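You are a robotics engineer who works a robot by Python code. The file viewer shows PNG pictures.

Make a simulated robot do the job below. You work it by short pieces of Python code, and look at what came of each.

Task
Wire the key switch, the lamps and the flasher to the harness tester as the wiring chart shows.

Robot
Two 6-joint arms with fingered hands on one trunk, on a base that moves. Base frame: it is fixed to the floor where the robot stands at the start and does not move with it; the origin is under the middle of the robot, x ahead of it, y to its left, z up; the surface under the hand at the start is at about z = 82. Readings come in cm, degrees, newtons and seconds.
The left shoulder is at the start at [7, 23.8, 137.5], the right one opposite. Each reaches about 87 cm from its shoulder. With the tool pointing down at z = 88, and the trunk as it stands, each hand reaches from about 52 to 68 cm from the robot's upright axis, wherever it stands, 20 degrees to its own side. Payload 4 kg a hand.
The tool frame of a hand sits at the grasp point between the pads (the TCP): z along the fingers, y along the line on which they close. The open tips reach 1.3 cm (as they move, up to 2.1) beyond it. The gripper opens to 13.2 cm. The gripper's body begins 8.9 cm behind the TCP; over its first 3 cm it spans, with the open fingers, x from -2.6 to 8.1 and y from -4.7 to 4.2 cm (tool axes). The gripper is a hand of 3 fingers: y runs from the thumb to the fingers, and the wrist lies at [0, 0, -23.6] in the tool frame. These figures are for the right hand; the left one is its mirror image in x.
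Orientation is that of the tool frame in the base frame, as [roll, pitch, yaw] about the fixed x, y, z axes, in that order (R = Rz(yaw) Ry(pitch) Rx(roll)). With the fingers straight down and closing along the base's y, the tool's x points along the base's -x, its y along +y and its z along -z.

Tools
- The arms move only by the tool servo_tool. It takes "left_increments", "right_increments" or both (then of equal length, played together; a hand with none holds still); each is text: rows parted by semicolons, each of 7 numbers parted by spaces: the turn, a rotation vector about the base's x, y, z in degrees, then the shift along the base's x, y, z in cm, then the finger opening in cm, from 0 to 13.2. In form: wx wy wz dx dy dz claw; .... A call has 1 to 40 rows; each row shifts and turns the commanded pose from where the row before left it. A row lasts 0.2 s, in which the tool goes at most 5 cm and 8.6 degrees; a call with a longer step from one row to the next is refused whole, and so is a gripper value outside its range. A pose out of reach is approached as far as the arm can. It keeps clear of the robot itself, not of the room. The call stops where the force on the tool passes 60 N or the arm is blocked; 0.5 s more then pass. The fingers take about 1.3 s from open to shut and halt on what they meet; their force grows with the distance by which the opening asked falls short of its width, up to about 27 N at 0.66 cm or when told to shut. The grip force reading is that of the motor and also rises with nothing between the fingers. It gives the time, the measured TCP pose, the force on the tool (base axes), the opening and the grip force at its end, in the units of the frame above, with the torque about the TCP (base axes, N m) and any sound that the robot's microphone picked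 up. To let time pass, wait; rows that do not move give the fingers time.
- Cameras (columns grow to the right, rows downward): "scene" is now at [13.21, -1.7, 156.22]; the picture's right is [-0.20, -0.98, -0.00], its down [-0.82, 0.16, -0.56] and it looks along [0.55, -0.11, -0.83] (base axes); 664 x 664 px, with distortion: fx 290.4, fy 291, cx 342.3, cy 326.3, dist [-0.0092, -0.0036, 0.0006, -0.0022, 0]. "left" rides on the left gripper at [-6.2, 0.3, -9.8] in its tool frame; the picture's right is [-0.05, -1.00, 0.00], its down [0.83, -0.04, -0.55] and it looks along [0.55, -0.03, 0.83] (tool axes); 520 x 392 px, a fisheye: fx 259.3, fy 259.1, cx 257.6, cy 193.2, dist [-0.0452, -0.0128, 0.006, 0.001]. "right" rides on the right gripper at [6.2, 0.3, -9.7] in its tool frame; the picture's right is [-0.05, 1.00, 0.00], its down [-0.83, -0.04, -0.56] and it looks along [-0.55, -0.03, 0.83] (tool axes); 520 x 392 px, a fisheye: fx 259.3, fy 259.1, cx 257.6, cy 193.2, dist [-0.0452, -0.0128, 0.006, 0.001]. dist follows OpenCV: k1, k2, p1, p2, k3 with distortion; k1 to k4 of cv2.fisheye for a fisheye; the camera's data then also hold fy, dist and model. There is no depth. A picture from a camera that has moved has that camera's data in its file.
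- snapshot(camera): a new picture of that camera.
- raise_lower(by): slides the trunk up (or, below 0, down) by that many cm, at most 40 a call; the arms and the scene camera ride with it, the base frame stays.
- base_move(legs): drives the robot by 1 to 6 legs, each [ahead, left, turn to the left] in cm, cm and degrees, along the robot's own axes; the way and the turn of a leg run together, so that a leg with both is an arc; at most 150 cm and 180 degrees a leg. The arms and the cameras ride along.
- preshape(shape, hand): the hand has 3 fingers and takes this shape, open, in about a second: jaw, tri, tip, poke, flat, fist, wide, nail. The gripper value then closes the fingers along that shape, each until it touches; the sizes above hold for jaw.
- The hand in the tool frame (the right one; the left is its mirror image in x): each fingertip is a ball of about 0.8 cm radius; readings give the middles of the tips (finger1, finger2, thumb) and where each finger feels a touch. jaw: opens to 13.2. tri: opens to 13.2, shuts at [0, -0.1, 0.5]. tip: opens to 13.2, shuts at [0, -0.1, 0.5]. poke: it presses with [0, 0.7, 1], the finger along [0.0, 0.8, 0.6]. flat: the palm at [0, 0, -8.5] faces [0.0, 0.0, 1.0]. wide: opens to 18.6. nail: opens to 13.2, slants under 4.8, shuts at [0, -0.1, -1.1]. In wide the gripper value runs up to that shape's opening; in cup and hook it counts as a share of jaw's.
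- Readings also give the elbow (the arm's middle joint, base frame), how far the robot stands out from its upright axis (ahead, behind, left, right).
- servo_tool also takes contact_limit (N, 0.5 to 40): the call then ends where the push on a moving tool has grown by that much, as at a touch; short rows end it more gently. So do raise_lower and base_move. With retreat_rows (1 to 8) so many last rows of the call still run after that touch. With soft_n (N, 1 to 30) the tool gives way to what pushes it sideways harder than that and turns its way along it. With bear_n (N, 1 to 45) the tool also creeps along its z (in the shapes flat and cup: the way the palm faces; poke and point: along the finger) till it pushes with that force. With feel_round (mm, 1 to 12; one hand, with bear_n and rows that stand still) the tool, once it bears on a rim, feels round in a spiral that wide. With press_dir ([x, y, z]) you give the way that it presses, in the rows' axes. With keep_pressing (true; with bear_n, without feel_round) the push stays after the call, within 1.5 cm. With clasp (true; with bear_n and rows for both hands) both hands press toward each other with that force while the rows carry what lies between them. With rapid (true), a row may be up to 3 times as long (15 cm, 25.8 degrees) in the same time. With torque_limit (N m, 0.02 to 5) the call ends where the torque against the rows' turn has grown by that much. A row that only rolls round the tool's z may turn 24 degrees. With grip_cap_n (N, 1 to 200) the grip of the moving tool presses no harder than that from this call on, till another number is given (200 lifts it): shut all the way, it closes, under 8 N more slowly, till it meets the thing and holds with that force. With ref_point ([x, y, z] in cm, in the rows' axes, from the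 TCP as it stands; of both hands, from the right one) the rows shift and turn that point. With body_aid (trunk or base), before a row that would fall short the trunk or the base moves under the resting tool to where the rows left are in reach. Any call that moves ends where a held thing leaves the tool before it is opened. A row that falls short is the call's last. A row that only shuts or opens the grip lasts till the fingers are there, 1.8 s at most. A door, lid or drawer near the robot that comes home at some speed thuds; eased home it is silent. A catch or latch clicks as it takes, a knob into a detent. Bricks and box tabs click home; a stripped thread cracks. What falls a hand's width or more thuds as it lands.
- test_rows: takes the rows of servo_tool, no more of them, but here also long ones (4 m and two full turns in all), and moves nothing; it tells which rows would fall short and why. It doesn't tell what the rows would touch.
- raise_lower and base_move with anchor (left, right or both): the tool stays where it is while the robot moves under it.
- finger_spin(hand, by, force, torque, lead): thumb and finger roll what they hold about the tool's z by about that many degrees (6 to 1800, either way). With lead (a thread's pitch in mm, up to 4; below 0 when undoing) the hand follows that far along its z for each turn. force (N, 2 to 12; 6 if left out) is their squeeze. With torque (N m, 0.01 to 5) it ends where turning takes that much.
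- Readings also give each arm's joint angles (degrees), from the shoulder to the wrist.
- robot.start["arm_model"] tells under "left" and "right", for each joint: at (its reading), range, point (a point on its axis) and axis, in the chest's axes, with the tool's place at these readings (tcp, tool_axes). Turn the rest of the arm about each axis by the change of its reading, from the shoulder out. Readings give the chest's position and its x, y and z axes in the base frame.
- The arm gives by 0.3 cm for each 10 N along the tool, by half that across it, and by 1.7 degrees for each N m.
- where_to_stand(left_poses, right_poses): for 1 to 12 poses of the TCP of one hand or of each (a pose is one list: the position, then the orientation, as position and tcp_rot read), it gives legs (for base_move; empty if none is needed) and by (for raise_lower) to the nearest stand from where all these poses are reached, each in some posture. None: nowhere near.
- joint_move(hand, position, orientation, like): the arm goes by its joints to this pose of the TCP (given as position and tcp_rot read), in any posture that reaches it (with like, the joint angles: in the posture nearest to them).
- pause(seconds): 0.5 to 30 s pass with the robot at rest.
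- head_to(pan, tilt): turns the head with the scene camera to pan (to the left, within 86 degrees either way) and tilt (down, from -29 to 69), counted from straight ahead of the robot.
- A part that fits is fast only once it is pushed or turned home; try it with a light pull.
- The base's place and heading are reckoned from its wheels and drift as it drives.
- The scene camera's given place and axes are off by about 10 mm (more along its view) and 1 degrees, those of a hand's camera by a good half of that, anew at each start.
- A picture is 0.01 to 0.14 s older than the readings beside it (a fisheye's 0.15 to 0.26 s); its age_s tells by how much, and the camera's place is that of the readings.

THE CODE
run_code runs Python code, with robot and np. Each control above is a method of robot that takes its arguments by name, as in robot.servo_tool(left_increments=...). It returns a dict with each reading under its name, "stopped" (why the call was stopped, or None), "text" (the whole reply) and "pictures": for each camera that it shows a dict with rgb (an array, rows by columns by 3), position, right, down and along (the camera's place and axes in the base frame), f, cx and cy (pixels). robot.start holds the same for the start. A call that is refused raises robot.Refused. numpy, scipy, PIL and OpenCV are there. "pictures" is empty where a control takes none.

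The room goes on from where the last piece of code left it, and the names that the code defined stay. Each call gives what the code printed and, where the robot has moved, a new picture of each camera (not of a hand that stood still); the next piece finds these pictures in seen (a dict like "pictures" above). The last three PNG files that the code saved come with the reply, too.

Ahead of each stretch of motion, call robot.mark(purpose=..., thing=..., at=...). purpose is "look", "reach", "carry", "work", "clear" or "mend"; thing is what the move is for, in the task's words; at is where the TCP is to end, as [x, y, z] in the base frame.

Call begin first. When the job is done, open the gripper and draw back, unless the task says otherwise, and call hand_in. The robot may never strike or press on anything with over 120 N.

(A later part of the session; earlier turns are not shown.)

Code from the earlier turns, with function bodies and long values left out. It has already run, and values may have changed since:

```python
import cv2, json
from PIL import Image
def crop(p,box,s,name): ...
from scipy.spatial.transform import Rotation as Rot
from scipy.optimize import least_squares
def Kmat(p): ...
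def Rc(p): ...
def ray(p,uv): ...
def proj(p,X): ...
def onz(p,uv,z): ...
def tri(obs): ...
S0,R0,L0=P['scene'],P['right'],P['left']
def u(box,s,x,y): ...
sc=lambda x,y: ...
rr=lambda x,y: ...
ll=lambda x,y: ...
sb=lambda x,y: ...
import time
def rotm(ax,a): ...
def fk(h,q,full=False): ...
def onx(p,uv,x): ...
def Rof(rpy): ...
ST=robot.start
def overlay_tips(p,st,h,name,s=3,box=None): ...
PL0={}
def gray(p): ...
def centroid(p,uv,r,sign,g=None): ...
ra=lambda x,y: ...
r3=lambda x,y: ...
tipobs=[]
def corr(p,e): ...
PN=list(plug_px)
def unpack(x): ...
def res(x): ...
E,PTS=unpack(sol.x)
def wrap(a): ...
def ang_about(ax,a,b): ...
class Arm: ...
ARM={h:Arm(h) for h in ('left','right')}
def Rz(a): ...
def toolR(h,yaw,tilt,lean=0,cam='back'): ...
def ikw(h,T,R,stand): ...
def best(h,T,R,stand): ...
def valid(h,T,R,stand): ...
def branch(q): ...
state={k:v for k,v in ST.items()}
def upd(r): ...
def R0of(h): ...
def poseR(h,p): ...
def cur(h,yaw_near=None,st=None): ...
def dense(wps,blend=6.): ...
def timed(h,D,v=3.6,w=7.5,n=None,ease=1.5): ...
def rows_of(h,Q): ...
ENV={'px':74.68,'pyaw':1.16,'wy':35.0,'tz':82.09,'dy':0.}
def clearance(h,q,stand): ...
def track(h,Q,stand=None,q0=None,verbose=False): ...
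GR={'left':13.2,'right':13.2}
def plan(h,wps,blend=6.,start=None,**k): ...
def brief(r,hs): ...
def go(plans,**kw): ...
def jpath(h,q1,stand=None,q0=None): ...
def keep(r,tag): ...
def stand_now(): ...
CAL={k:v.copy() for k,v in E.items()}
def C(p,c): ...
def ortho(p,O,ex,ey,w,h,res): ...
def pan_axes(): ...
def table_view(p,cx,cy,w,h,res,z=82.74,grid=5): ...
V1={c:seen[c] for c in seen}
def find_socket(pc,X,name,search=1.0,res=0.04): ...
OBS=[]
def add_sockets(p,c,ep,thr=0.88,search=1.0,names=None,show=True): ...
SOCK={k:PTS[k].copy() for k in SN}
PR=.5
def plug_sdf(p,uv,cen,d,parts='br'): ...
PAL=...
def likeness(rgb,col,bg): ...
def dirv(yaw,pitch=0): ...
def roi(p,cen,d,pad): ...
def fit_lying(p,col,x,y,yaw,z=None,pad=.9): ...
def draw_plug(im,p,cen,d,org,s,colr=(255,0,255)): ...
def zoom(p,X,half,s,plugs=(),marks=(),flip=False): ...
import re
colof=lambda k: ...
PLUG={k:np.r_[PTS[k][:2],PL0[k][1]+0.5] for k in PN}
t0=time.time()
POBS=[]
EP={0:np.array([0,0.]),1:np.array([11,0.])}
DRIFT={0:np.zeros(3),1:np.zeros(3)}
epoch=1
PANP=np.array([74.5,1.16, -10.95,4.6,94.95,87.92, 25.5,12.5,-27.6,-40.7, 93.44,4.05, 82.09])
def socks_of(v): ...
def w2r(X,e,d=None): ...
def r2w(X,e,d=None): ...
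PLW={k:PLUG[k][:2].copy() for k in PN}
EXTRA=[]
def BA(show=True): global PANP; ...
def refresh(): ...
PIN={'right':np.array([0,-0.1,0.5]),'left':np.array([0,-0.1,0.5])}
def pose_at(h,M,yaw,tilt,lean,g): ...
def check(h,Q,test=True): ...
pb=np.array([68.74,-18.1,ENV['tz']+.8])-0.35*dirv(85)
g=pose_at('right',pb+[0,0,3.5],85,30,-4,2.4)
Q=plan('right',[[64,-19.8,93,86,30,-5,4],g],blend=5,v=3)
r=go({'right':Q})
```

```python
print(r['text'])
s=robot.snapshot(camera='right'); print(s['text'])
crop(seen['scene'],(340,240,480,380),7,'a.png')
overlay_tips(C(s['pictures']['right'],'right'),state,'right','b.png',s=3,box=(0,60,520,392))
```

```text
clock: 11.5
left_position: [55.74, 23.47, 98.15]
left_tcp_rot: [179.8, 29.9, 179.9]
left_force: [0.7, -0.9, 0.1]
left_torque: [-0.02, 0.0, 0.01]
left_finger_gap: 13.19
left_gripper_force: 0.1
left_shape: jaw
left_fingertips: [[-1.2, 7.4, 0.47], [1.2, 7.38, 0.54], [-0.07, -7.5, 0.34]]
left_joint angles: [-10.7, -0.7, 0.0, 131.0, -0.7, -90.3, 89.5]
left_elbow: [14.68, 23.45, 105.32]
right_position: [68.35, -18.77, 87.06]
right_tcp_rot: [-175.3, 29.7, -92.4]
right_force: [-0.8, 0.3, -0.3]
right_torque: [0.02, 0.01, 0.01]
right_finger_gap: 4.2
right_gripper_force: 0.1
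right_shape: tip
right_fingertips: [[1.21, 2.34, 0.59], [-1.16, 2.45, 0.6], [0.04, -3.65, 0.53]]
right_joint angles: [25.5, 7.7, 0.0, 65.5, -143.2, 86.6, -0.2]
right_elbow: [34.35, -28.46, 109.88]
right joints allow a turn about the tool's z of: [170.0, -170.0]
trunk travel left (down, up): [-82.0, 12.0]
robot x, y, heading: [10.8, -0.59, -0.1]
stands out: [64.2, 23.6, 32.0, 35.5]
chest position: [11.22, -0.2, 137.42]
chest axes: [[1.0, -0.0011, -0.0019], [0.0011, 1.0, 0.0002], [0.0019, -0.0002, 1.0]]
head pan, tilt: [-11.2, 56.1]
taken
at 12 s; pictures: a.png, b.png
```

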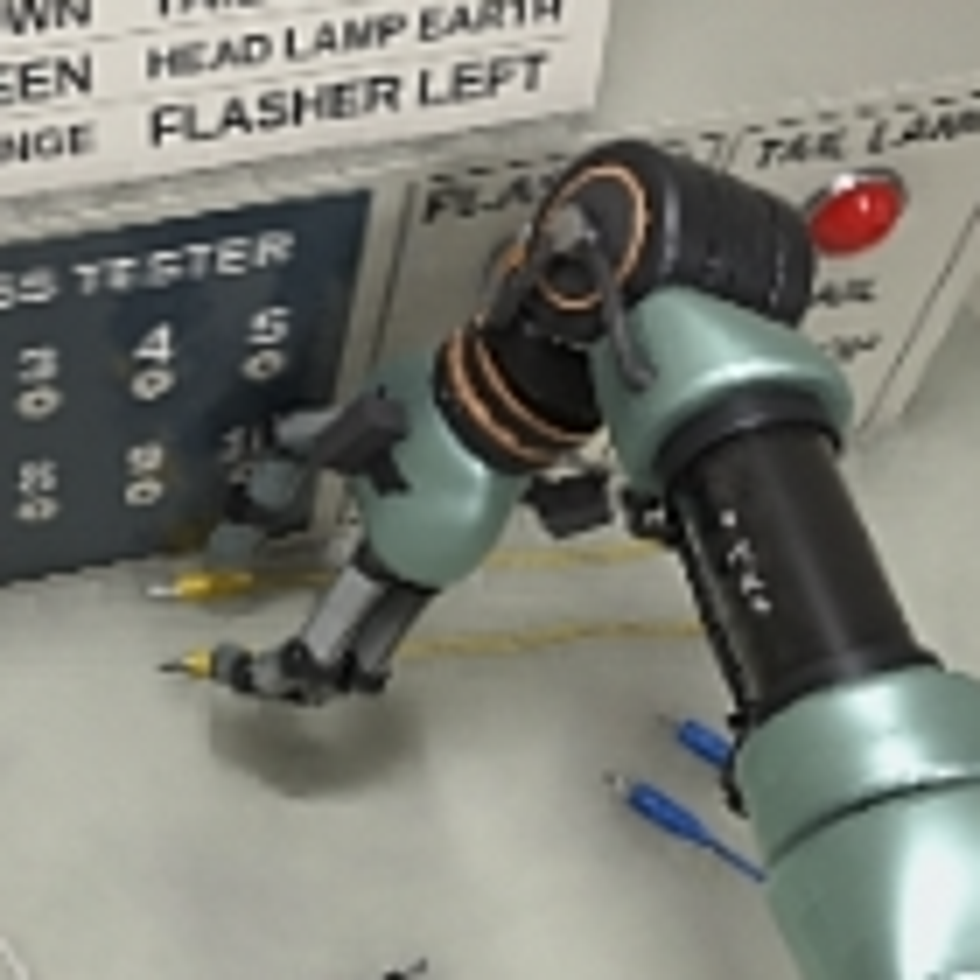

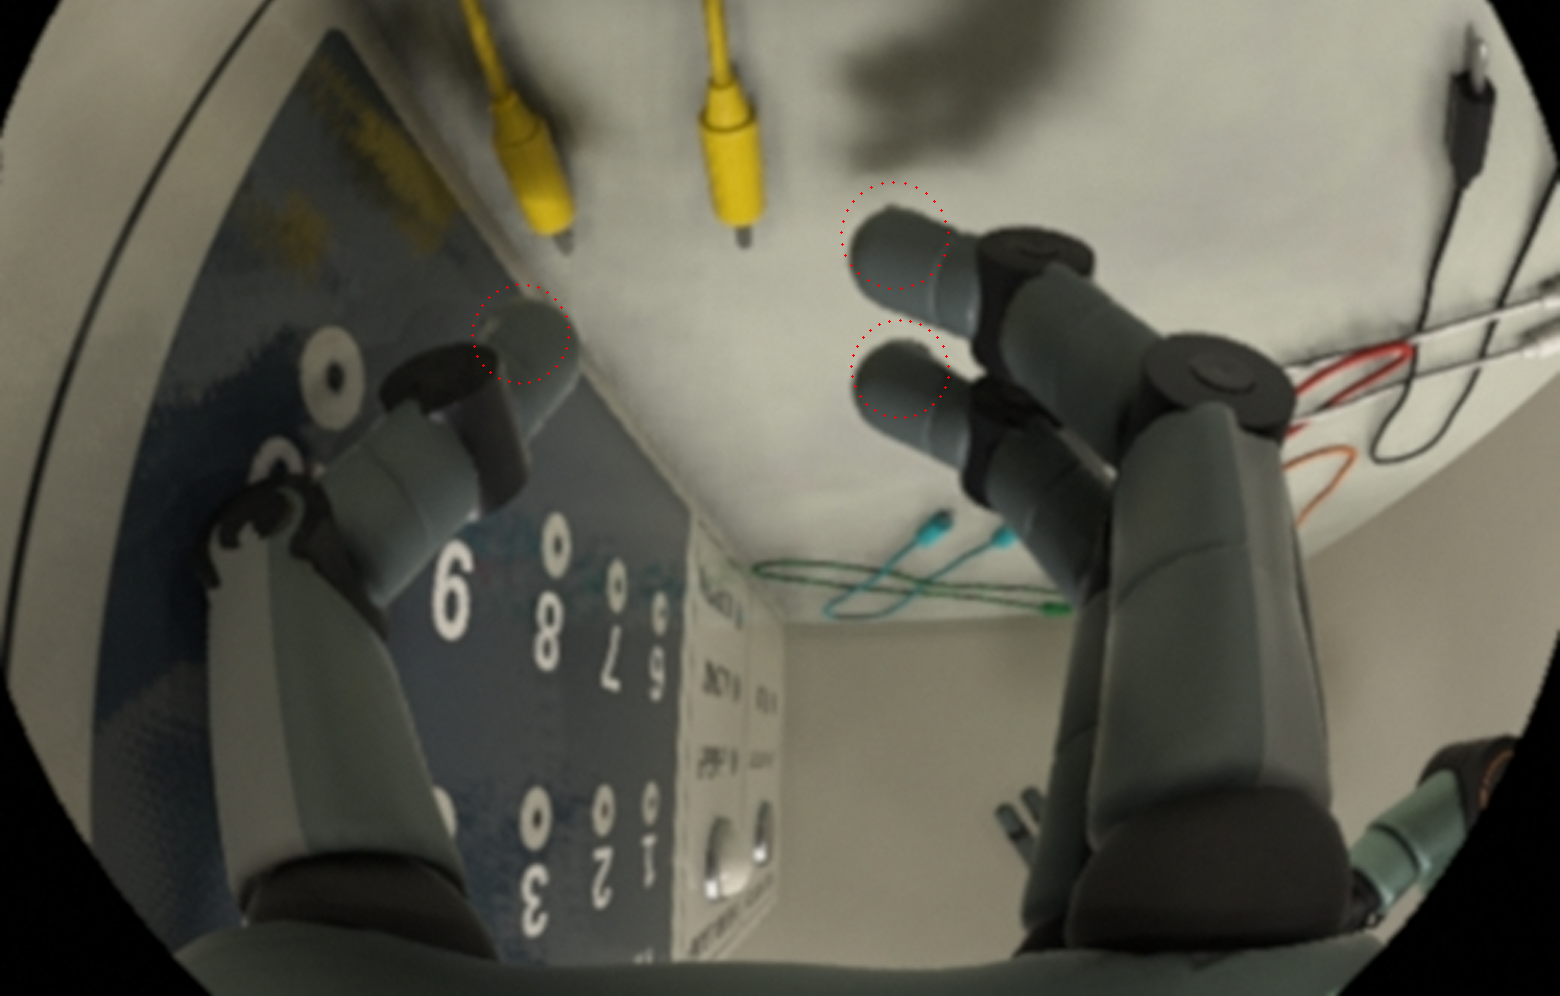

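```python
V2=s['pictures']['right']; ST2=dict(state)
add_sockets(V2,'right',1,.9,.6)
pc=C(V2,'right')
for k in('yellowA','yellowB','blackA'):
    v,q=fit_lying(pc,colof(k),*w2r(np.r_[PLW[k],0],1)[:2],PLUG[k][2]); print(k,v,q,w2r(np.r_[PLW[k],0],1)); POBS.append((V2,'right',1,k,proj(pc,[v[0],v[1],ENV['tz']+PR]),.7))
def tool_cam(p,h,st):
    R=Rof(st[h+'_tcp_rot']); T=np.array(st[h+'_position']); q=dict(C(p,h))
    q['position']=R.T@(q['position']-T)
    for k in('right','down','along'): q[k]=R.T@q[k]
    return q
tipobs_old=list(tipobs); tipobs=[(p,c,X,uv,5.) for p,c,X,uv,s_ in tipobs_old]
BA()
tc=tool_cam(V2,'right',ST2); q3=lambda x,y:u((0,60),3,x,y)
for n,px,x in [('f1 tip',(897,255),1.2),('f1 distal',(1035,252),2.1),('f1 mid',(1220,375),2.15),('f1 base',(1215,850),2.2),('f2 tip',(900,385),-1.2),('f2 distal',(1015,400),-.3),('th tip',(533,345),0),('th distal',(440,375),.9),('th mid',(265,520),1.0),('th mid outer',(198,560),1.0),('th base',(350,890),1.0)]:
    print(n,onx(tc,q3(*px),x))
R=Rof(ST2['right_tcp_rot']); T=np.array(ST2['right_position']); print('thumb knuckle world',T+R@onx(tc,q3(198,560),1.0),T+R@onx(tc,q3(205,590),0.0), 'panel x there',ENV['px']+.0186*21)
tc0=tool_cam(R0,'right',ST)
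for n,px,x in [('f1 tip',(1197,190),1.2),('f1 distal',(1255,210),2.1),('f1 mid',(1320,345),2.15),('th tip',(331,305),0),('th distal',(280,335),.9),('th mid',(245,465),1.0)]:
    print('open',n,onx(tc0,r3(*px),x))
```

```text
right 1 3(0.97 -0.12 -0.10) 8(0.96 -0.09 -0.03)
yellowA [ 72.76 -18.46  84.64] 0.9822601989845384 [ 72.74 -18.43   0.  ]
yellowB [ 68.84 -18.13  85.21] 0.9857800889569761 [ 68.74 -18.1    0.  ]
blackA [ 52.83 -20.3  -63.19] 0.927910134491169 [ 52.46 -20.27   0.  ]
rms per view [('s', 0, 0.2), ('r', 0, 0.2), ('s', 1, 0.2), ('r', 1, 0.3), ('l', 1, 0.2), ('r', 1, 0.5), ('l', 0, 0.2)]
scene [-0.73 -0.14 -0.68  0.34 -0.44 -0.24] +- [0.29 0.31 0.23 0.2  0.2  0.16]
right [ 0.38  0.53 -0.02 -0.33  0.25  1.19] +- [0.13 0.13 0.15 0.11 0.15 0.15]
left [-0.13 -0.04  0.08 -0.1   0.02  0.11] +- [0.15 0.13 0.17 0.2  0.16 0.18]
panel [ 74.34   1.04 -11.01   4.6   95.21  88.17  25.43  12.42 -27.6  -40.59  93.71   4.04  82.29] +- [0.13 0.19 0.14 0.02 0.15 0.15 0.18 0.15 0.15 0.17 0.15 0.03 0.15]
drift [ 0.1   0.15 -0.02]
f1 tip [1.2  2.3  0.09]
f1 distal [ 2.1   3.66 -1.98]
f1 mid [ 2.15  4.65 -4.9 ]
f1 base [ 2.2   2.64 -9.11]
f2 tip [-1.2   2.41  0.31]
f2 distal [-0.3   3.74 -1.6 ]
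th tip [ 0.   -3.44  0.36]
th distal [ 0.9  -4.02 -1.88]
th mid [ 1.   -5.32 -4.89]
th mid outer [ 1.   -6.06 -5.59]
th base [ 1.   -2.56 -8.84]
thumb knuckle world [ 73.76 -22.88  91.84] [ 74.75 -21.87  92.03] panel x there 74.62352532006234
open f1 tip [1.2  7.57 0.67]
open f1 distal [ 2.1   6.88 -2.01]
open f1 mid [ 2.15  5.74 -5.16]
open th tip [ 0.   -7.86  0.79]
open th distal [ 0.9  -7.2  -1.64]
open th mid [ 1.   -5.9  -4.72]
at 12 s; pictures: none, as the robot has not moved
```

```python
RHO=29.
PIN={'right':np.array([0.6,-0.05,0.55]),'left':np.array([-0.6,-0.05,0.55])}
def R0of(h): return toolR(h,0,0)@Rz(RHO if h=='right' else -RHO)
def poseR(h,p): return Rz(p[3])@rotm([1,0,0],np.radians(p[5]))@rotm([0,1,0],np.radians(-p[4]))@R0of(h)
def tcp(h,p): return np.array(p[:3],float)-poseR(h,p)@PIN[h]
def cur(h,yaw_near=None,st=None):
    st=st or state; Rt=Rof(st[h+'_tcp_rot'])
    y,l,t=Rot.from_matrix(Rt@R0of(h).T).as_euler('ZXY',degrees=True)
    if yaw_near is not None: y=yaw_near+wrap(y-yaw_near)
    return np.r_[np.array(st[h+'_position'])+Rt@PIN[h],y,-t,l]
def rows_of(h,Q):
    out=[]
    for a,b in zip(Q[:-1],Q[1:]):
        rv=np.degrees(Rot.from_matrix(poseR(h,b)@poseR(h,a).T).as_rotvec())
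        out.append(' '.join('%.3f'%x for x in np.r_[rv,tcp(h,b)-tcp(h,a),np.clip(b[6],0,13.2)]))
    return out
def track(h,Q,stand=None,q0=None,verbose=False):
    stand=stand or stand_now(); q=np.array(state[h+'_joint angles'] if q0 is None else q0,float); mm=999;cl=(99,'');jump=0
    for i,p in enumerate(Q):
        s=ikw(h,tcp(h,p),poseR(h,p),stand)
        if not s:
            if verbose: print(i,'no ik',p)
            if i>0: mm=-999
            continue
        d=[np.abs(wrap(a-q)).max()+.1*np.abs(wrap(a-q)).sum() for a in s]; a=s[int(np.argmin(d))]
        if i>0: jump=max(jump,np.abs(wrap(a-q)).max())
        q=q+wrap(a-q); m=ARM[h].margin(q); c=clearance(h,q,stand)
        if i>0: mm=min(mm,m); cl=min(cl,c)
        if verbose: print(i,np.round(p,1),np.round(q).astype(int),round(m),round(c[0],1),c[1])
    return dict(margin=float(round(mm,1)),clear=(float(round(cl[0],1)),cl[1]),jump=round(jump),q=np.round(q).astype(int).tolist(),n=len(Q)-1)
def clearance(h,q,stand):
    T,Rt,pts,axs=fk(h,q,True); x,y,th,zc=stand; B=Rz(th); c=np.array([x,y,0])+B@np.array([0.55,-0.2,zc])
    sg=1 if h=='right' else -1; T=T+np.array([.35,0,-.35])
    sp=[(pts[1],7.5),((pts[1]+pts[3])/2,6),(pts[3],7),((pts[3]+pts[5])/2,5),(pts[5],5),(T+Rt@[0,0,-16],3.8),(T+Rt@[0,2,-10],2.8),(T+Rt@[0,-2,-10],2.8),(T+Rt@[0,-4.4,-4.7],1.1),(T+Rt@[1.2,4.2,-4.7],1.1),(T+Rt@[-1.2,4.2,-4.7],1.1),(T+Rt@[sg*6.4,.3,-10.5],2.1)]
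    nm=['sh','up','elbow','fore','wrist','hand','palm+','palm-','thumb','fin','fin','cam']; worst=(99,'')
    for (p,r),n in zip(sp,nm):
        p=B@p+c; ty=np.tan(np.radians(ENV['pyaw']))
        dxp=ENV['px']-ty*p[1]-p[0]; yy=p[1]-ENV['dy']
        dpan=np.linalg.norm([max(dxp,0),max(p[2]-104.8,0),max(-53.5-yy,0)])
        dch=np.linalg.norm([max(dxp+0.5,0),max(p[2]-137,0),max(yy-10,-31-yy,0)])
        dw=ENV['wy']+ty*(p[0]-33)-p[1]; dt=np.linalg.norm([max(32-p[0],0),max(p[2]-ENV['tz'],0)])
        for d,e in ((dpan,'panel'),(dch,'chart'),(dw,'wall'),(dt,'table')):
            if d-r<worst[0]: worst=(d-r,n+'/'+e)
    return worst
def sols(h,p,stand=None): return valid(h,tcp(h,p),poseR(h,p),stand or stand_now())
print(cur('right'))
cB=np.array([68.84,-18.13,ENV['tz']+.8]); yB=85.2
G=np.r_[cB-0.95*dirv(yB),yB,44,-4,1.6]
pre=G+[-.3,-.2,2.6,0,0,0,0]
GR['right']=2.4
c0=np.r_[cur('right'),2.4]; mid=(c0+pre)/2+[-1.3,0,0,0,0,0,-.4]
Q=plan('right',[mid,pre],v=2,w=6); print(track('right',Q,verbose=True)); print(track('right',plan('right',[mid,pre,G])))
print(sols('right',[72.5,-40.7,90,1,44,0]))
```

```text
[ 68.43 -19.03  86.29 111.46  24.74 -17.61]
0 [ 68.4 -19.   86.3 111.5  24.7 -17.6   2.4] [  26    8    0   64 -143   86   -1] 21 0.9 thumb/panel
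1 [ 68.3 -19.   86.3 109.8  25.9 -16.8   2.3] [  26    8    0   64 -143   86    1] 21 1.0 thumb/panel
2 [ 67.8 -19.1  86.1 105.   29.5 -14.3   2. ] [  26    9    0   62 -140   87    5] 24 1.4 thumb/panel
3 [ 67.5 -19.1  86.  100.3  32.9 -11.8   1.8] [  26   10    0   61 -137   87    9] 27 1.7 thumb/panel
4 [ 67.5 -19.2  85.9  95.7  36.3  -9.4   1.6] [  27   11    0   58 -133   86   12] 29 1.8 thumb/panel
5 [ 67.9 -19.2  85.8  91.1  39.7  -7.1   1.6] [  28   11    0   55 -130   84   14] 31 1.6 thumb/panel
6 [ 68.3 -19.3  85.7  86.7  42.9  -4.8   1.6] [  29   12    0   51 -126   83   16] 32 1.3 thumb/panel
7 [ 68.5 -19.3  85.7  85.2  44.   -4.    1.6] [  29   12    0   50 -125   82   17] 33 1.3 thumb/panel
{'margin': 21.5, 'clear': (1.0, 'thumb/panel'), 'jump': 4, 'q': [29, 12, 0, 50, -125, 82, 17], 'n': 7}
{'margin': 21.6, 'clear': (1.0, 'thumb/panel'), 'jump': 9, 'q': [33, 11, 0, 39, -125, 78, 11], 'n': 7}
[(50, [8, 27, 0, 83, 30, -48, -66]), (14, [8, 27, 0, 83, -150, 48, 114])]
at 12 s; pictures: none, as the robot has not moved
```

```python
assert check('right',Q)
robot.mark(purpose='reach',thing='yellow lead',at=tcp('right',G).tolist())
r=go({'right':Q}); print(r['right_fingertips'])
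def tips_w(h):
    return np.array(state[h+'_position'])+np.array(state[h+'_fingertips'])@Rof(state[h+'_tcp_rot']).T
print(tips_w('right'))
def snap(c): return robot.snapshot(camera=c)['pictures'][c]
p=snap('right'); pc=C(p,'right'); v,q=fit_lying(pc,'yellow',68.84,-18.13,85.2); print(v,q)
cen=np.r_[v[:2],ENV['tz']+PR]
Image.fromarray(zoom(pc,cen+[0,0,1.2],70,6,[(cen,dirv(v[2]))],tips_w('right'))).save('a.png')
```

```text
right {'margin': 21.5, 'clear': (1.0, 'thumb/panel'), 'jump': 4, 'q': [29, 12, 0, 50, -125, 82, 17], 'n': 7}
t 13.5 stopped None stand [ 10.69  -0.02  -0.06 137.42]
  right [ 68.5  -19.26  85.84  84.91  44.24  -4.04] F [0.8, 0.6, 0.2] T [0.01, 0.01, 0.0] gap 1.64 gf 0.1 q [28.6, 12.5, 0.0, 51.8, -124.1, 82.6, 17.9]
[[1.22, 1.53, 0.46], [-1.24, 1.6, 0.47], [-0.04, -1.75, 0.39]]
[[ 66.82 -19.02  85.94]
 [ 67.98 -17.54  87.53]
 [ 70.26 -19.72  85.89]]
[ 68.92 -18.16  83.87] 0.9610274252942175
at 14 s; pictures: scene, right, a.png
```

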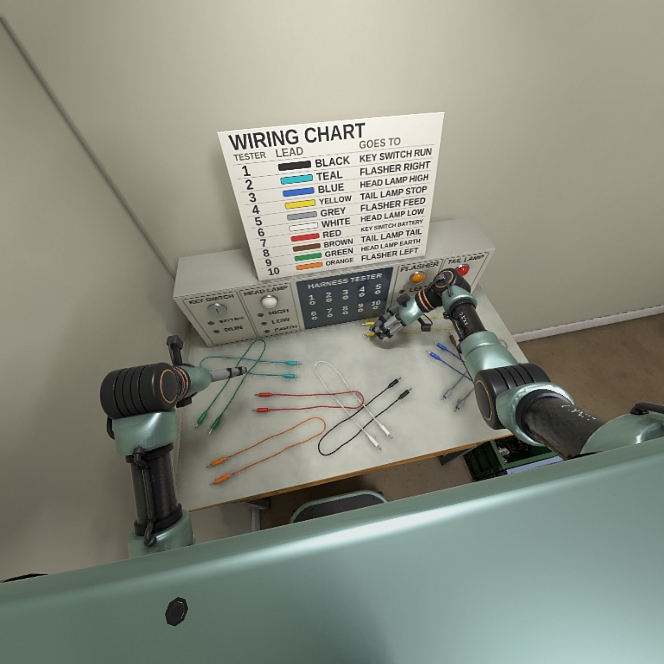

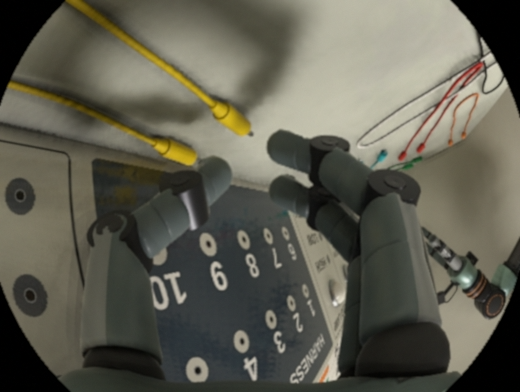

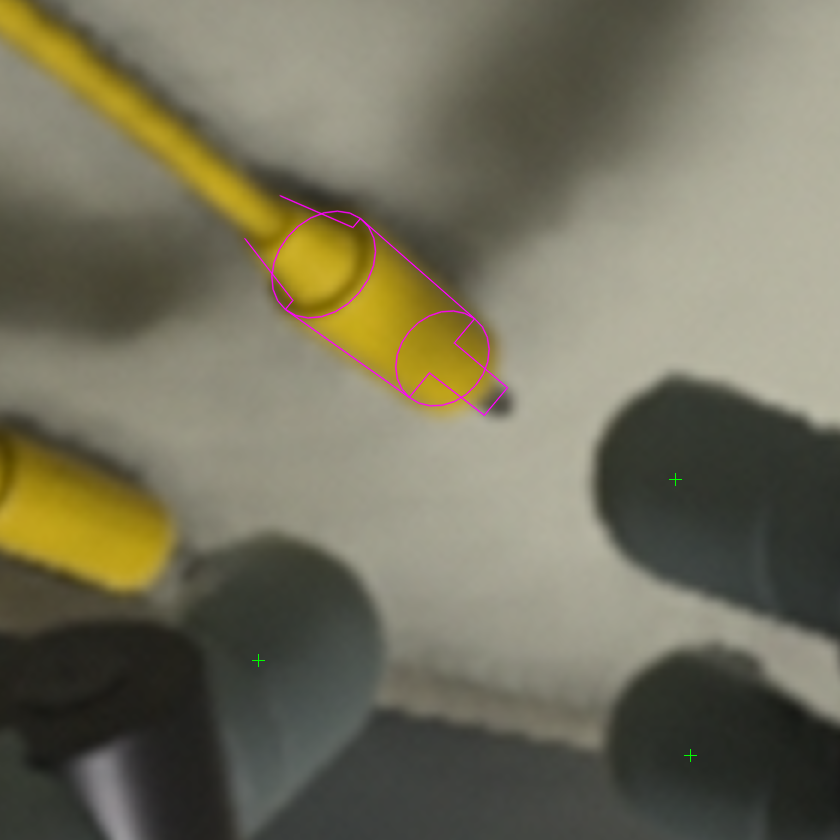

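```python
PIN={'right':np.array([0.59,-0.09,0.45]),'left':np.array([-0.59,-0.09,0.45])}
add_sockets(p,'right',1,.9,.5); POBS.append((p,'right',1,'yellowB',proj(pc,cen),.8))
def steps(h,pts,grip=None):
    c=np.r_[cur(h,pts[0][3]),GR[h]]
    return np.array([c]+[np.array(x,float) for x in pts])
G=np.r_[np.array([68.88,-18.12,ENV['tz']+.8])-0.95*dirv(85),85,44,-3,1.6]
dz=lambda z:G+[0,0,z,0,0,0,0]
c=np.r_[cur('right'),1.6]
Q=steps('right',[c+(dz(2)-c)*.7,dz(1.3),dz(.7),dz(.4),dz(.25),dz(.12),dz(0),dz(-.1),dz(-.2),dz(-.3),dz(-.4)])
r=go({'right':Q},contact_limit=3); print(r['text'][-900:]); print(tips_w('right'))
```

```text
right 1 3(0.98 -0.52 -0.04) 4(0.98 -0.36 -0.08) 5(0.96 -0.23 -0.14) 7(0.97 -0.53 +0.20) 8(0.98 -0.34 +0.12) 9(0.97 -0.20 +0.05) RIGHT(0.90 -0.01 -0.17) FEED(0.96 +0.05 -0.15)
t 15.8 stopped stopped in row 8 (right hand): the force on the tool changed by as much as was asked; the commanded pose now lies on the row's line, as far along as the tool got stand [ 10.69  -0.01  -0.06 137.42]
  right [ 68.87 -19.09  83.29  84.88  43.9   -3.14] F [0.2, -0.9, 1.3] T [-0.01, -0.01, -0.03] gap 1.65 gf 0.1 q [33.0, 11.3, 0.0, 40.1, -125.1, 78.9, 12.5]
, 84.01]
right_tcp_rot: [158.2, 39.2, -130.7]
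right_force: [0.2, -0.9, 1.3]
right_torque: [-0.01, -0.01, -0.03]
right_finger_gap: 1.65
right_gripper_force: 0.1
right_shape: tip
right_fingertips: [[1.22, 1.53, 0.46], [-1.24, 1.6, 0.47], [-0.04, -1.75, 0.39]]
right_touch: [-, -, [0.51, -1.91, 1.5]]
right_joint angles: [33.0, 11.3, 0.0, 40.1, -125.1, 78.9, 12.5]
right_elbow: [37.49, -30.03, 112.68]
right joints allow a turn about the tool's z of: [160.0, -180.0]
trunk travel left (down, up): [-82.0, 12.0]
robot x, y, heading: [10.81, -0.59, -0.1]
stands out: [63.6, 23.6, 32.0, 41.2]
chest position: [11.24, -0.21, 137.42]
chest axes: [[1.0, -0.0011, -0.002], [0.0011, 1.0, 0.0002], [0.002, -0.0002, 1.0]]
head pan, tilt: [-11.2, 56.1]
stopped in row 8 (right hand): the force on the tool changed by as much as was asked; the commanded pose now lies on the row's line, as far along as the tool got
[[ 67.17 -18.76  83.35]
 [ 68.35 -17.27  84.92]
 [ 70.61 -19.47  83.25]]
at 16 s; pictures: scene, right
```

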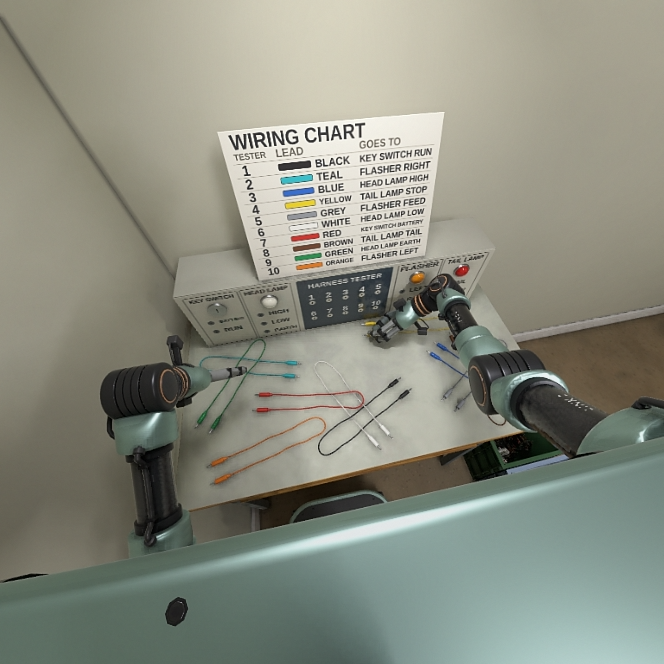

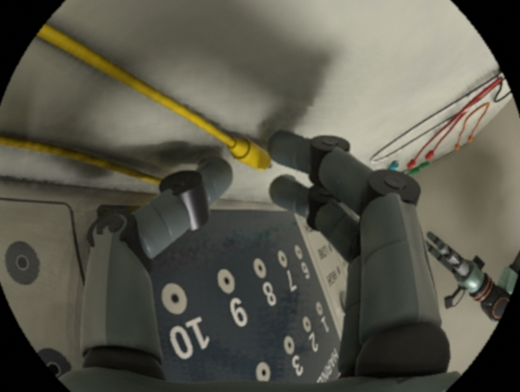

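```python
robot.mark(purpose='carry',thing='yellow lead',at=[72,-40.7,90.5])
r=upd(robot.servo_tool(right_increments='0 0 0 0 0 0 0;0 0 0 0 0 0 0')); GR['right']=0; brief(r,['right']); print(r['right_fingertips'],r.get('right_touch')); print(tips_w('right'))
p1=snap('right'); s1=dict(state)
c=np.r_[cur('right'),0]
Q=steps('right',[c+[-.1,0,.5,0,0,0,0],c+[-.4,0,1.4,0,0,0,0],c+[-1,-.1,2.7,0,0,0,0],c+[-1.8,-.3,4,0,0,0,0]])
r=go({'right':Q}); print(r['right_fingertips'],r.get('right_touch'))
p2=snap('right'); s2=dict(state)
Image.fromarray(np.hstack([zoom(tool_cam(p,'right',s),PIN['right'],55,6) for p,s in((p1,s1),(p2,s2))])).save('a.png')
```

```text
t 18.0 stopped None stand [ 10.67   0.    -0.06 137.43]
  right [ 68.97 -19.11  83.36  84.88  43.9   -3.14] F [1.2, 0.0, 2.2] T [-0.05, -0.04, -0.02] gap 0.0 gf 27.1 q [32.7, 11.3, 0.0, 40.6, -125.1, 79.0, 12.7]
[[1.18, 0.78, 0.51], [-1.22, -0.03, 0.22], [-0.04, -0.41, 0.15]] [[0.85, 0.39, 1.16], None, [0.21, -0.33, 0.9]]
[[ 67.94 -19.04  83.19]
 [ 69.81 -18.17  84.68]
 [ 69.54 -19.08  83.88]]
t 19.8 stopped None stand [ 10.67  -0.02  -0.06 137.42]
  right [ 66.96 -19.43  87.24  84.94  43.94  -3.07] F [-0.1, -0.3, -0.2] T [0.0, 0.02, 0.04] gap 0.0 gf 26.7 q [24.8, 13.4, 0.0, 60.2, -123.7, 85.8, 22.7]
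[[1.18, 0.78, 0.51], [-1.22, -0.03, 0.22], [-0.04, -0.41, 0.15]] [[0.88, 0.54, 1.17], None, [0.19, -0.37, 0.89]]
at 20 s; pictures: scene, right, a.png
```

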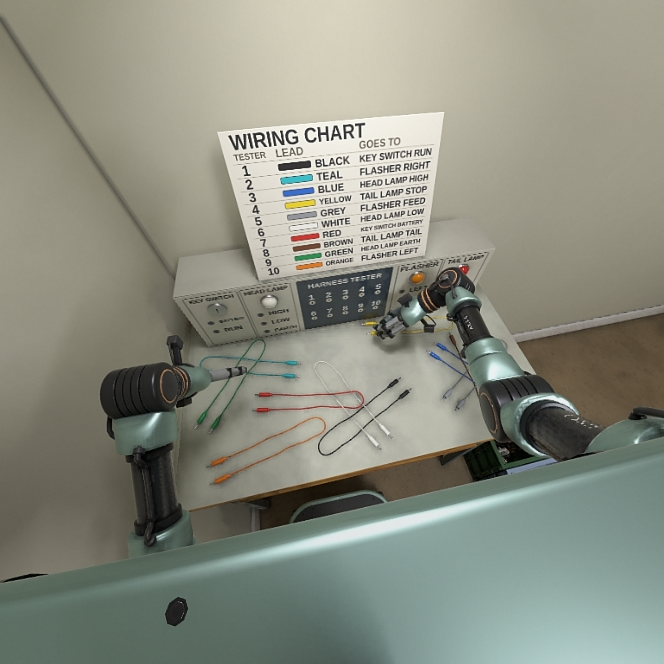

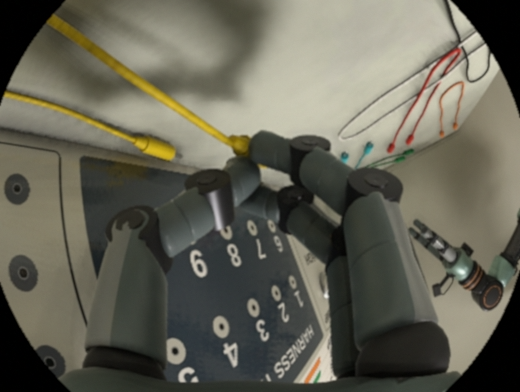

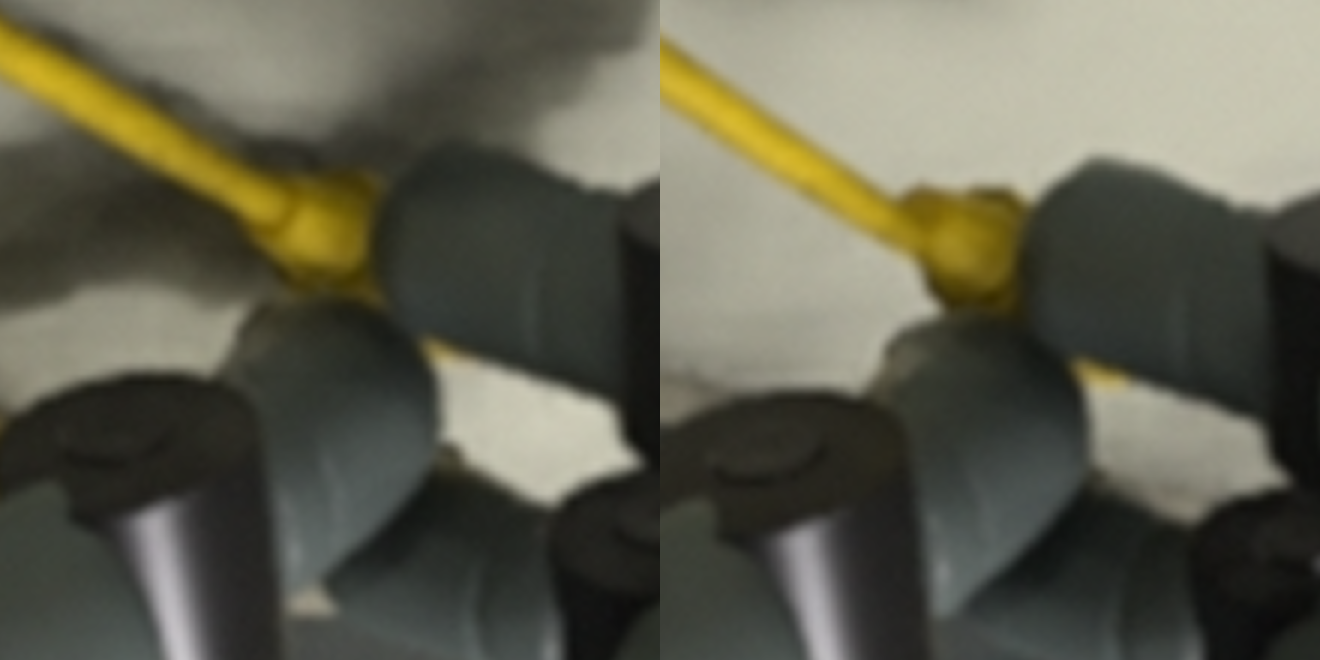

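```python
R1=Rof(s1['right_tcp_rot']);T1=np.array(s1['right_position'])
cen_t=R1.T@(np.array([68.88,-18.12,82.9])-T1); d_t=R1.T@dirv(85); print(cen_t,d_t, 'pinch s=-.95:',cen_t-.95*d_t)
tcs=[tool_cam(p,'right',s) for p,s in((p1,s1),(p2,s2))]
Image.fromarray(np.hstack([zoom(t,PIN['right'],40,9,[(cen_t,d_t)],np.array(s2['right_fingertips'])) for t in tcs])).save('a.png')
ps=snap('scene'); R2=Rof(s2['right_tcp_rot']);T2=np.array(s2['right_position'])
Image.fromarray(np.hstack([zoom(C(ps,'scene'),T2+R2@cen_t,22,16),zoom(C(ps,'scene'),T2+R2@cen_t,22,16,[(T2+R2@cen_t,R2@d_t)],tips_w('right'))])).save('b.png')
```

```text
[0.35 0.28 1.45] [-0.63  0.35  0.69] pinch s=-.95: [ 0.95 -0.05  0.79]
at 20 s; pictures: a.png, b.png
```

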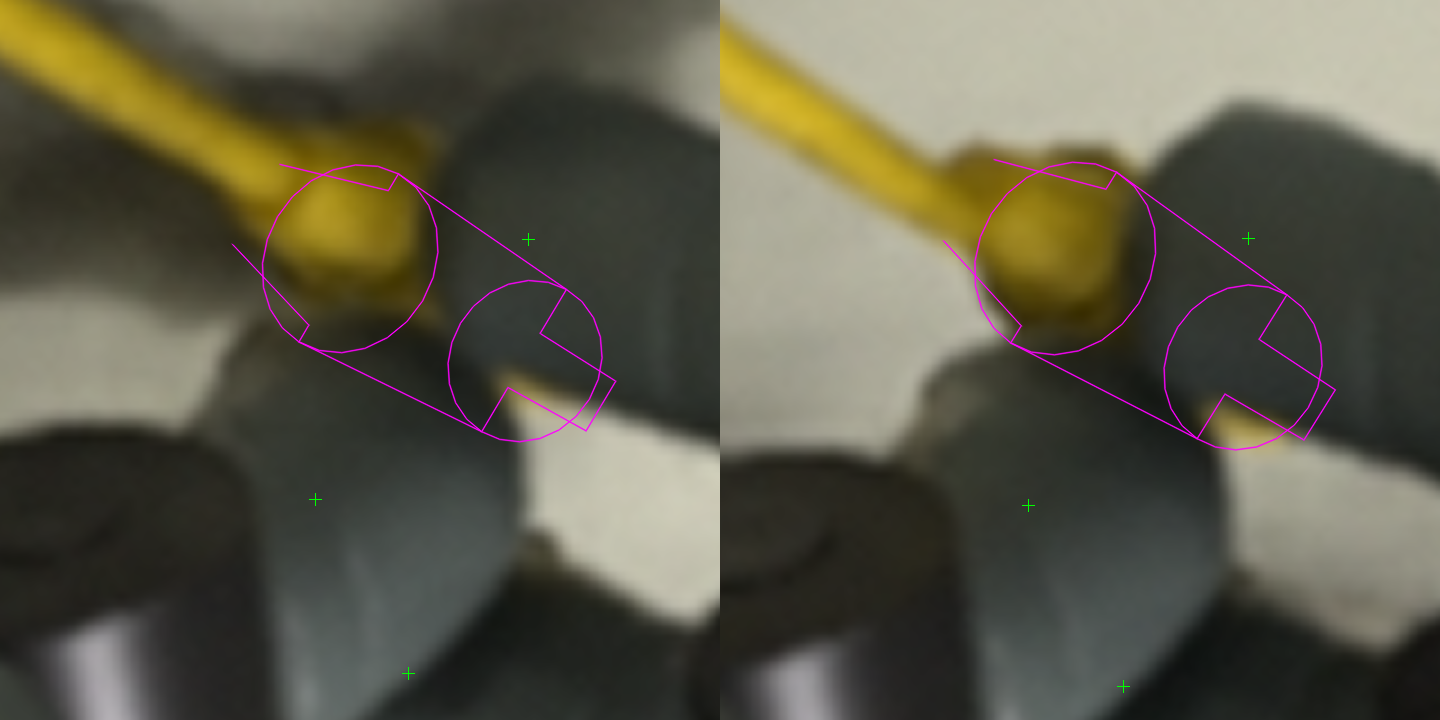

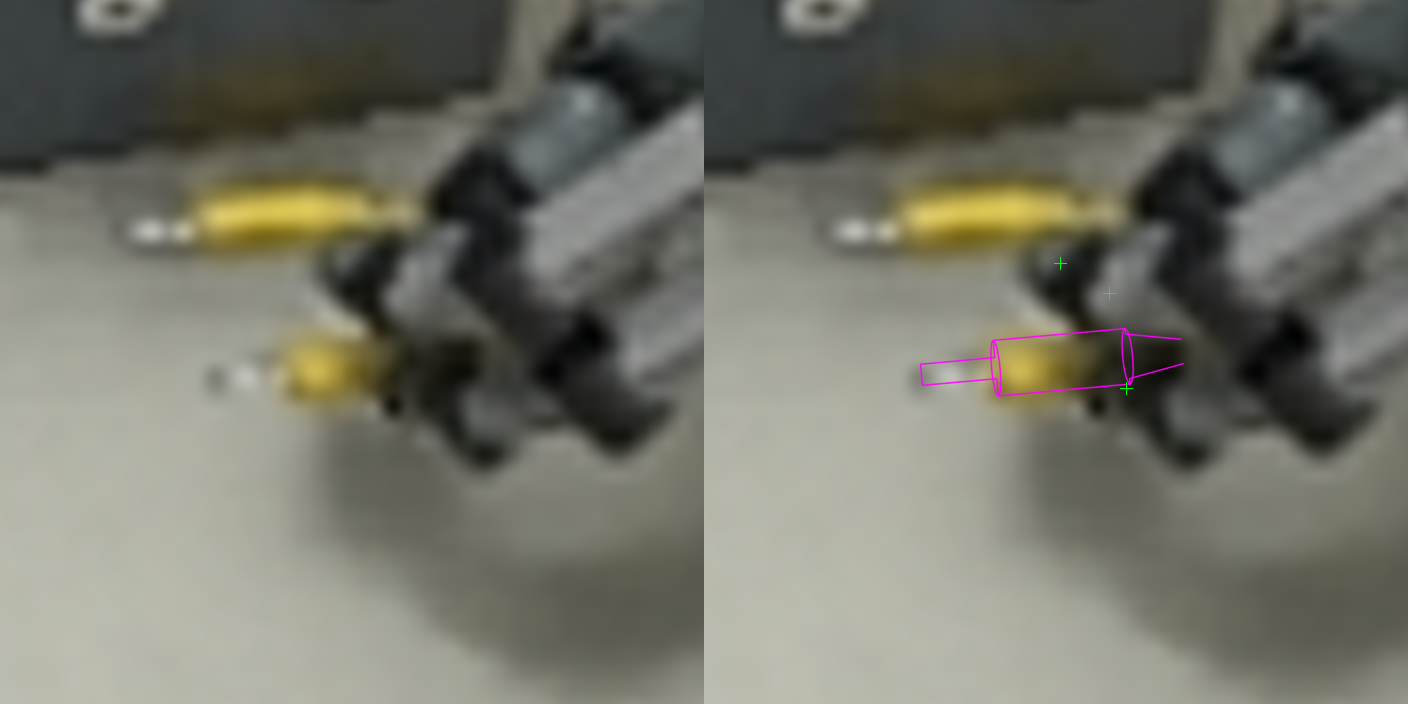

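```python
S0c=C(S0,'scene')
poly=[(768,107),(850,101),(920,96),(990,90),(1040,87),(1068,92),(1081,106),(1076,122),(1050,129),(990,132),(920,140),(850,143),(773,147)]
Pp=onz(S0c,np.array([sb(*a) for a in poly]),82.5); print('centre to centre',np.linalg.norm(np.diff(Pp,axis=0),axis=1).sum(),Pp[6])
for top in ([46,-27,138,90,70,0,0],[45,-26,137,95,75,0,0],[44,-24,136,95,70,0,0],[48,-26,139,85,70,0,0]):
    print(top,sols('right',top))
top=[45,-26,137,95,72,0,0]
Q=plan('right',[[57,-22,100,88,48,0,0],[50,-24,120,92,60,0,0],top],blend=10,v=4); print(track('right',Q,verbose=True)); print(check('right',Q))
```

```text
centre to centre 54.3600603423111 [ 68.38 -44.26  82.5 ]
[46, -27, 138, 90, 70, 0, 0] []
[45, -26, 137, 95, 75, 0, 0] []
[44, -24, 136, 95, 70, 0, 0] []
[48, -26, 139, 85, 70, 0, 0] []
0 [ 67.  -19.4  87.2  84.9  43.9  -3.1   0. ] [  25   13    0   59 -124   85   22] 30 2.8 thumb/panel
1 [ 66.2 -19.6  88.2  85.2  44.3  -2.8   0. ] [  24   14    0   63 -123   87   24] 28 3.5 thumb/panel
2 [ 63.9 -20.2  91.2  85.9  45.2  -2.1   0. ] [  19   17    0   73 -119   91   29] 24 5.7 thumb/panel
3 [ 61.6 -20.8  94.1  86.6  46.1  -1.4   0. ] [  16   21    0   82 -114   94   34] 21 7.9 thumb/panel
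4 [ 59.5 -21.4  97.2  87.3  47.3  -0.8   0. ] [  13   25    0   89 -108   96   39] 19 10.0 thumb/panel
5 [ 57.6 -21.9 100.4  88.   48.7  -0.4   0. ] [  11   29    0   96 -101   96   44] 19 11.8 thumb/panel
6 [ 55.9 -22.3 103.7  88.7  50.4  -0.1   0. ] [  9  35   0 101 -93  96  48] 19 13.4 thumb/panel
7 [ 54.5 -22.7 107.2  89.4  52.3  -0.    0. ] [  8  41   0 105 -85  93  51] 22 15.3 thumb/panel
8 [ 53.2 -23.1 110.7  90.1  54.4   0.    0. ] [  7  48   0 109 -77  90  53] 25 16.5 thumb/chart
9 [ 52.  -23.4 114.3  90.9  56.6   0.    0. ] [  6  56   0 111 -67  86  53] 29 17.7 thumb/chart
10 [ 50.8 -23.8 117.9  91.5  58.9   0.    0. ] [  4  65   0 113 -57  81  51] 31 18.8 thumb/chart
11 [ 49.7 -24.2 121.4  92.2  61.2   0.    0. ] [  0  79   0 115 -42  73  44] 29 19.9 thumb/chart
12 no ik [ 48.55 -24.6  125.01  92.88  63.58   0.     0.  ]
13 no ik [ 47.47 -25.01 128.61  93.52  66.07   0.     0.  ]
14 no ik [ 46.41 -25.44 132.2   94.15  68.61   0.     0.  ]
15 no ik [ 45.35 -25.86 135.8   94.79  71.15   0.     0.  ]
16 no ik [ 45. -26. 137.  95.  72.   0.   0.]
{'margin': -999.0, 'clear': (3.5, 'thumb/panel'), 'jump': 15, 'q': [0, 79, 0, 115, -42, 73, 44], 'n': 16}
right {'margin': -999.0, 'clear': (3.5, 'thumb/panel'), 'jump': 15, 'q': [0, 79, 0, 115, -42, 73, 44], 'n': 16}
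right hand would fall short: row 12, 13, 14, 15, 16 (row 12: the arm can't take that pose from this posture; short by 2.0 cm and 1.0 degrees; the last pose is in reach with the trunk moved by -10.0 cm; with body_aid the robot looks for a place from which the rows are in reach)
right fingertips at the last pose, as now bent (base frame): [[44.0, -26.0, 136.9], [45.8, -25.6, 138.6], [45.6, -26.0, 137.4]]
False
at 20 s; pictures: scene
```

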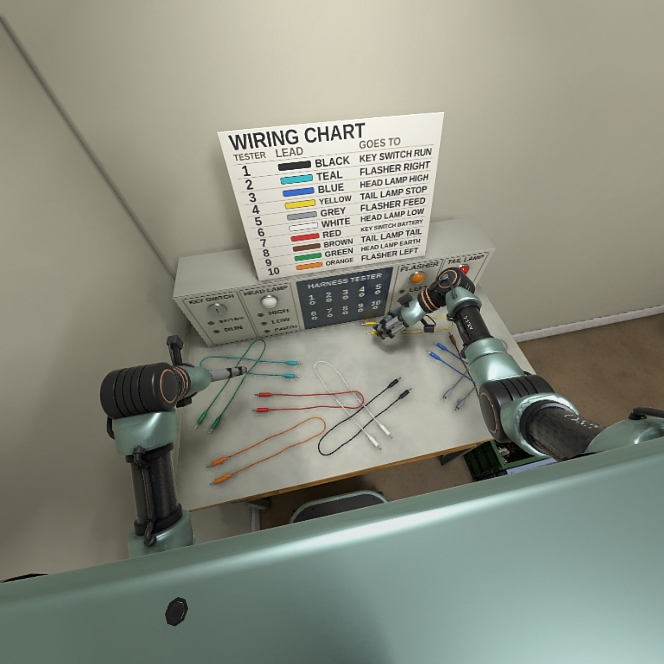

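```python
PRE=lambda k,d,tilt=44:np.r_[SOCK[k]-dirv(ENV['pyaw'])*(3.5+d)+[0,0,.42],ENV['pyaw'],tilt,0,0]
for top in ([54,-24,132,80,55,0,0],[53,-23,132,85,55,0,0],[52,-22,131,85,55,0,0],[55,-25,133,75,55,0,0],[53,-24,132,80,48,0,0]):
    Q=plan('right',[[58,-21,102,85,47,0,0],top],blend=12,v=4); t=track('right',Q)
    Q2=plan('right',[[63,-31,116,60,48,0,0],[64,-41,100,25,44,0,0],PRE('STOP',3)],blend=12,start=np.array(top,float)); t2=track('right',Q2,q0=t['q'])
    print(top,t,t2)
```

```text
[54, -24, 132, 80, 55, 0, 0] {'margin': 18.5, 'clear': (3.4, 'thumb/panel'), 'jump': 11, 'q': [31, 64, 0, 115, -60, 87, 82], 'n': 14} {'margin': 15.0, 'clear': (6.0, 'fin/panel'), 'jump': 12, 'q': [-1, 31, 0, 92, -149, 47, 119], 'n': 16}
[53, -23, 132, 85, 55, 0, 0] {'margin': 18.2, 'clear': (3.4, 'thumb/panel'), 'jump': 11, 'q': [33, 58, 0, 115, -60, 93, 82], 'n': 14} {'margin': 15.0, 'clear': (6.0, 'fin/panel'), 'jump': 12, 'q': [-1, 31, 0, 92, -149, 47, 119], 'n': 16}
[52, -22, 131, 85, 55, 0, 0] {'margin': 18.3, 'clear': (3.4, 'thumb/panel'), 'jump': 11, 'q': [30, 62, 0, 118, -59, 89, 81], 'n': 14} {'margin': 15.0, 'clear': (6.0, 'fin/panel'), 'jump': 12, 'q': [-1, 31, 0, 92, -149, 47, 119], 'n': 16}
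[55, -25, 133, 75, 55, 0, 0] {'margin': 18.8, 'clear': (3.4, 'thumb/panel'), 'jump': 11, 'q': [30, 68, 0, 115, -59, 83, 83], 'n': 14} {'margin': 15.0, 'clear': (6.0, 'fin/panel'), 'jump': 12, 'q': [-1, 31, 0, 92, -149, 47, 119], 'n': 16}
[53, -24, 132, 80, 48, 0, 0] {'margin': 17.6, 'clear': (3.4, 'thumb/panel'), 'jump': 11, 'q': [37, 59, 0, 117, -66, 97, 89], 'n': 14} {'margin': 15.0, 'clear': (6.0, 'fin/panel'), 'jump': 12, 'q': [-1, 31, 0, 92, -149, 47, 119], 'n': 16}
at 20 s; pictures: none, as the robot has not moved
```

```python
top=[53,-24.5,132,80,52,0,0]
Q=plan('right',[[58,-21,102,85,47,0,0],top],blend=12,v=3.5,ease=2.5); assert check('right',Q)
robot.mark(purpose='carry',thing='yellow lead',at=tcp('right',top).tolist())
r=go({'right':Q}); print(r['right_fingertips'],r.get('right_touch'))
def tview(p=None,name='a.png',cx=54,cy=-13,w=96,h=44,res=.062):
    p=p or snap('scene'); im,f=table_view(C(p,'scene'),cx,cy,w,h,res,z=ENV['tz']+.4); Image.fromarray(im).save(name); return p
tview()
```

```text
right {'margin': 18.5, 'clear': (3.1, 'thumb/panel'), 'jump': 9, 'q': [31, 67, 0, 116, -59, 88, 82], 'n': 17}
t 24.2 stopped None stand [ 10.63  -0.02  -0.06 137.39]
  right [ 53.02 -24.51 131.87  79.85  51.91   0.15] F [0.0, 0.4, -0.3] T [-0.01, 0.0, -0.01] gap 0.0 gf 26.7 q [31.2, 67.1, 0.0, 117.0, -58.7, 87.9, 83.0]
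[[1.17, 0.09, 0.23], [-1.18, 0.17, 0.23], [0.01, -0.11, 0.17]] None
at 24 s; pictures: scene, right, a.png
```

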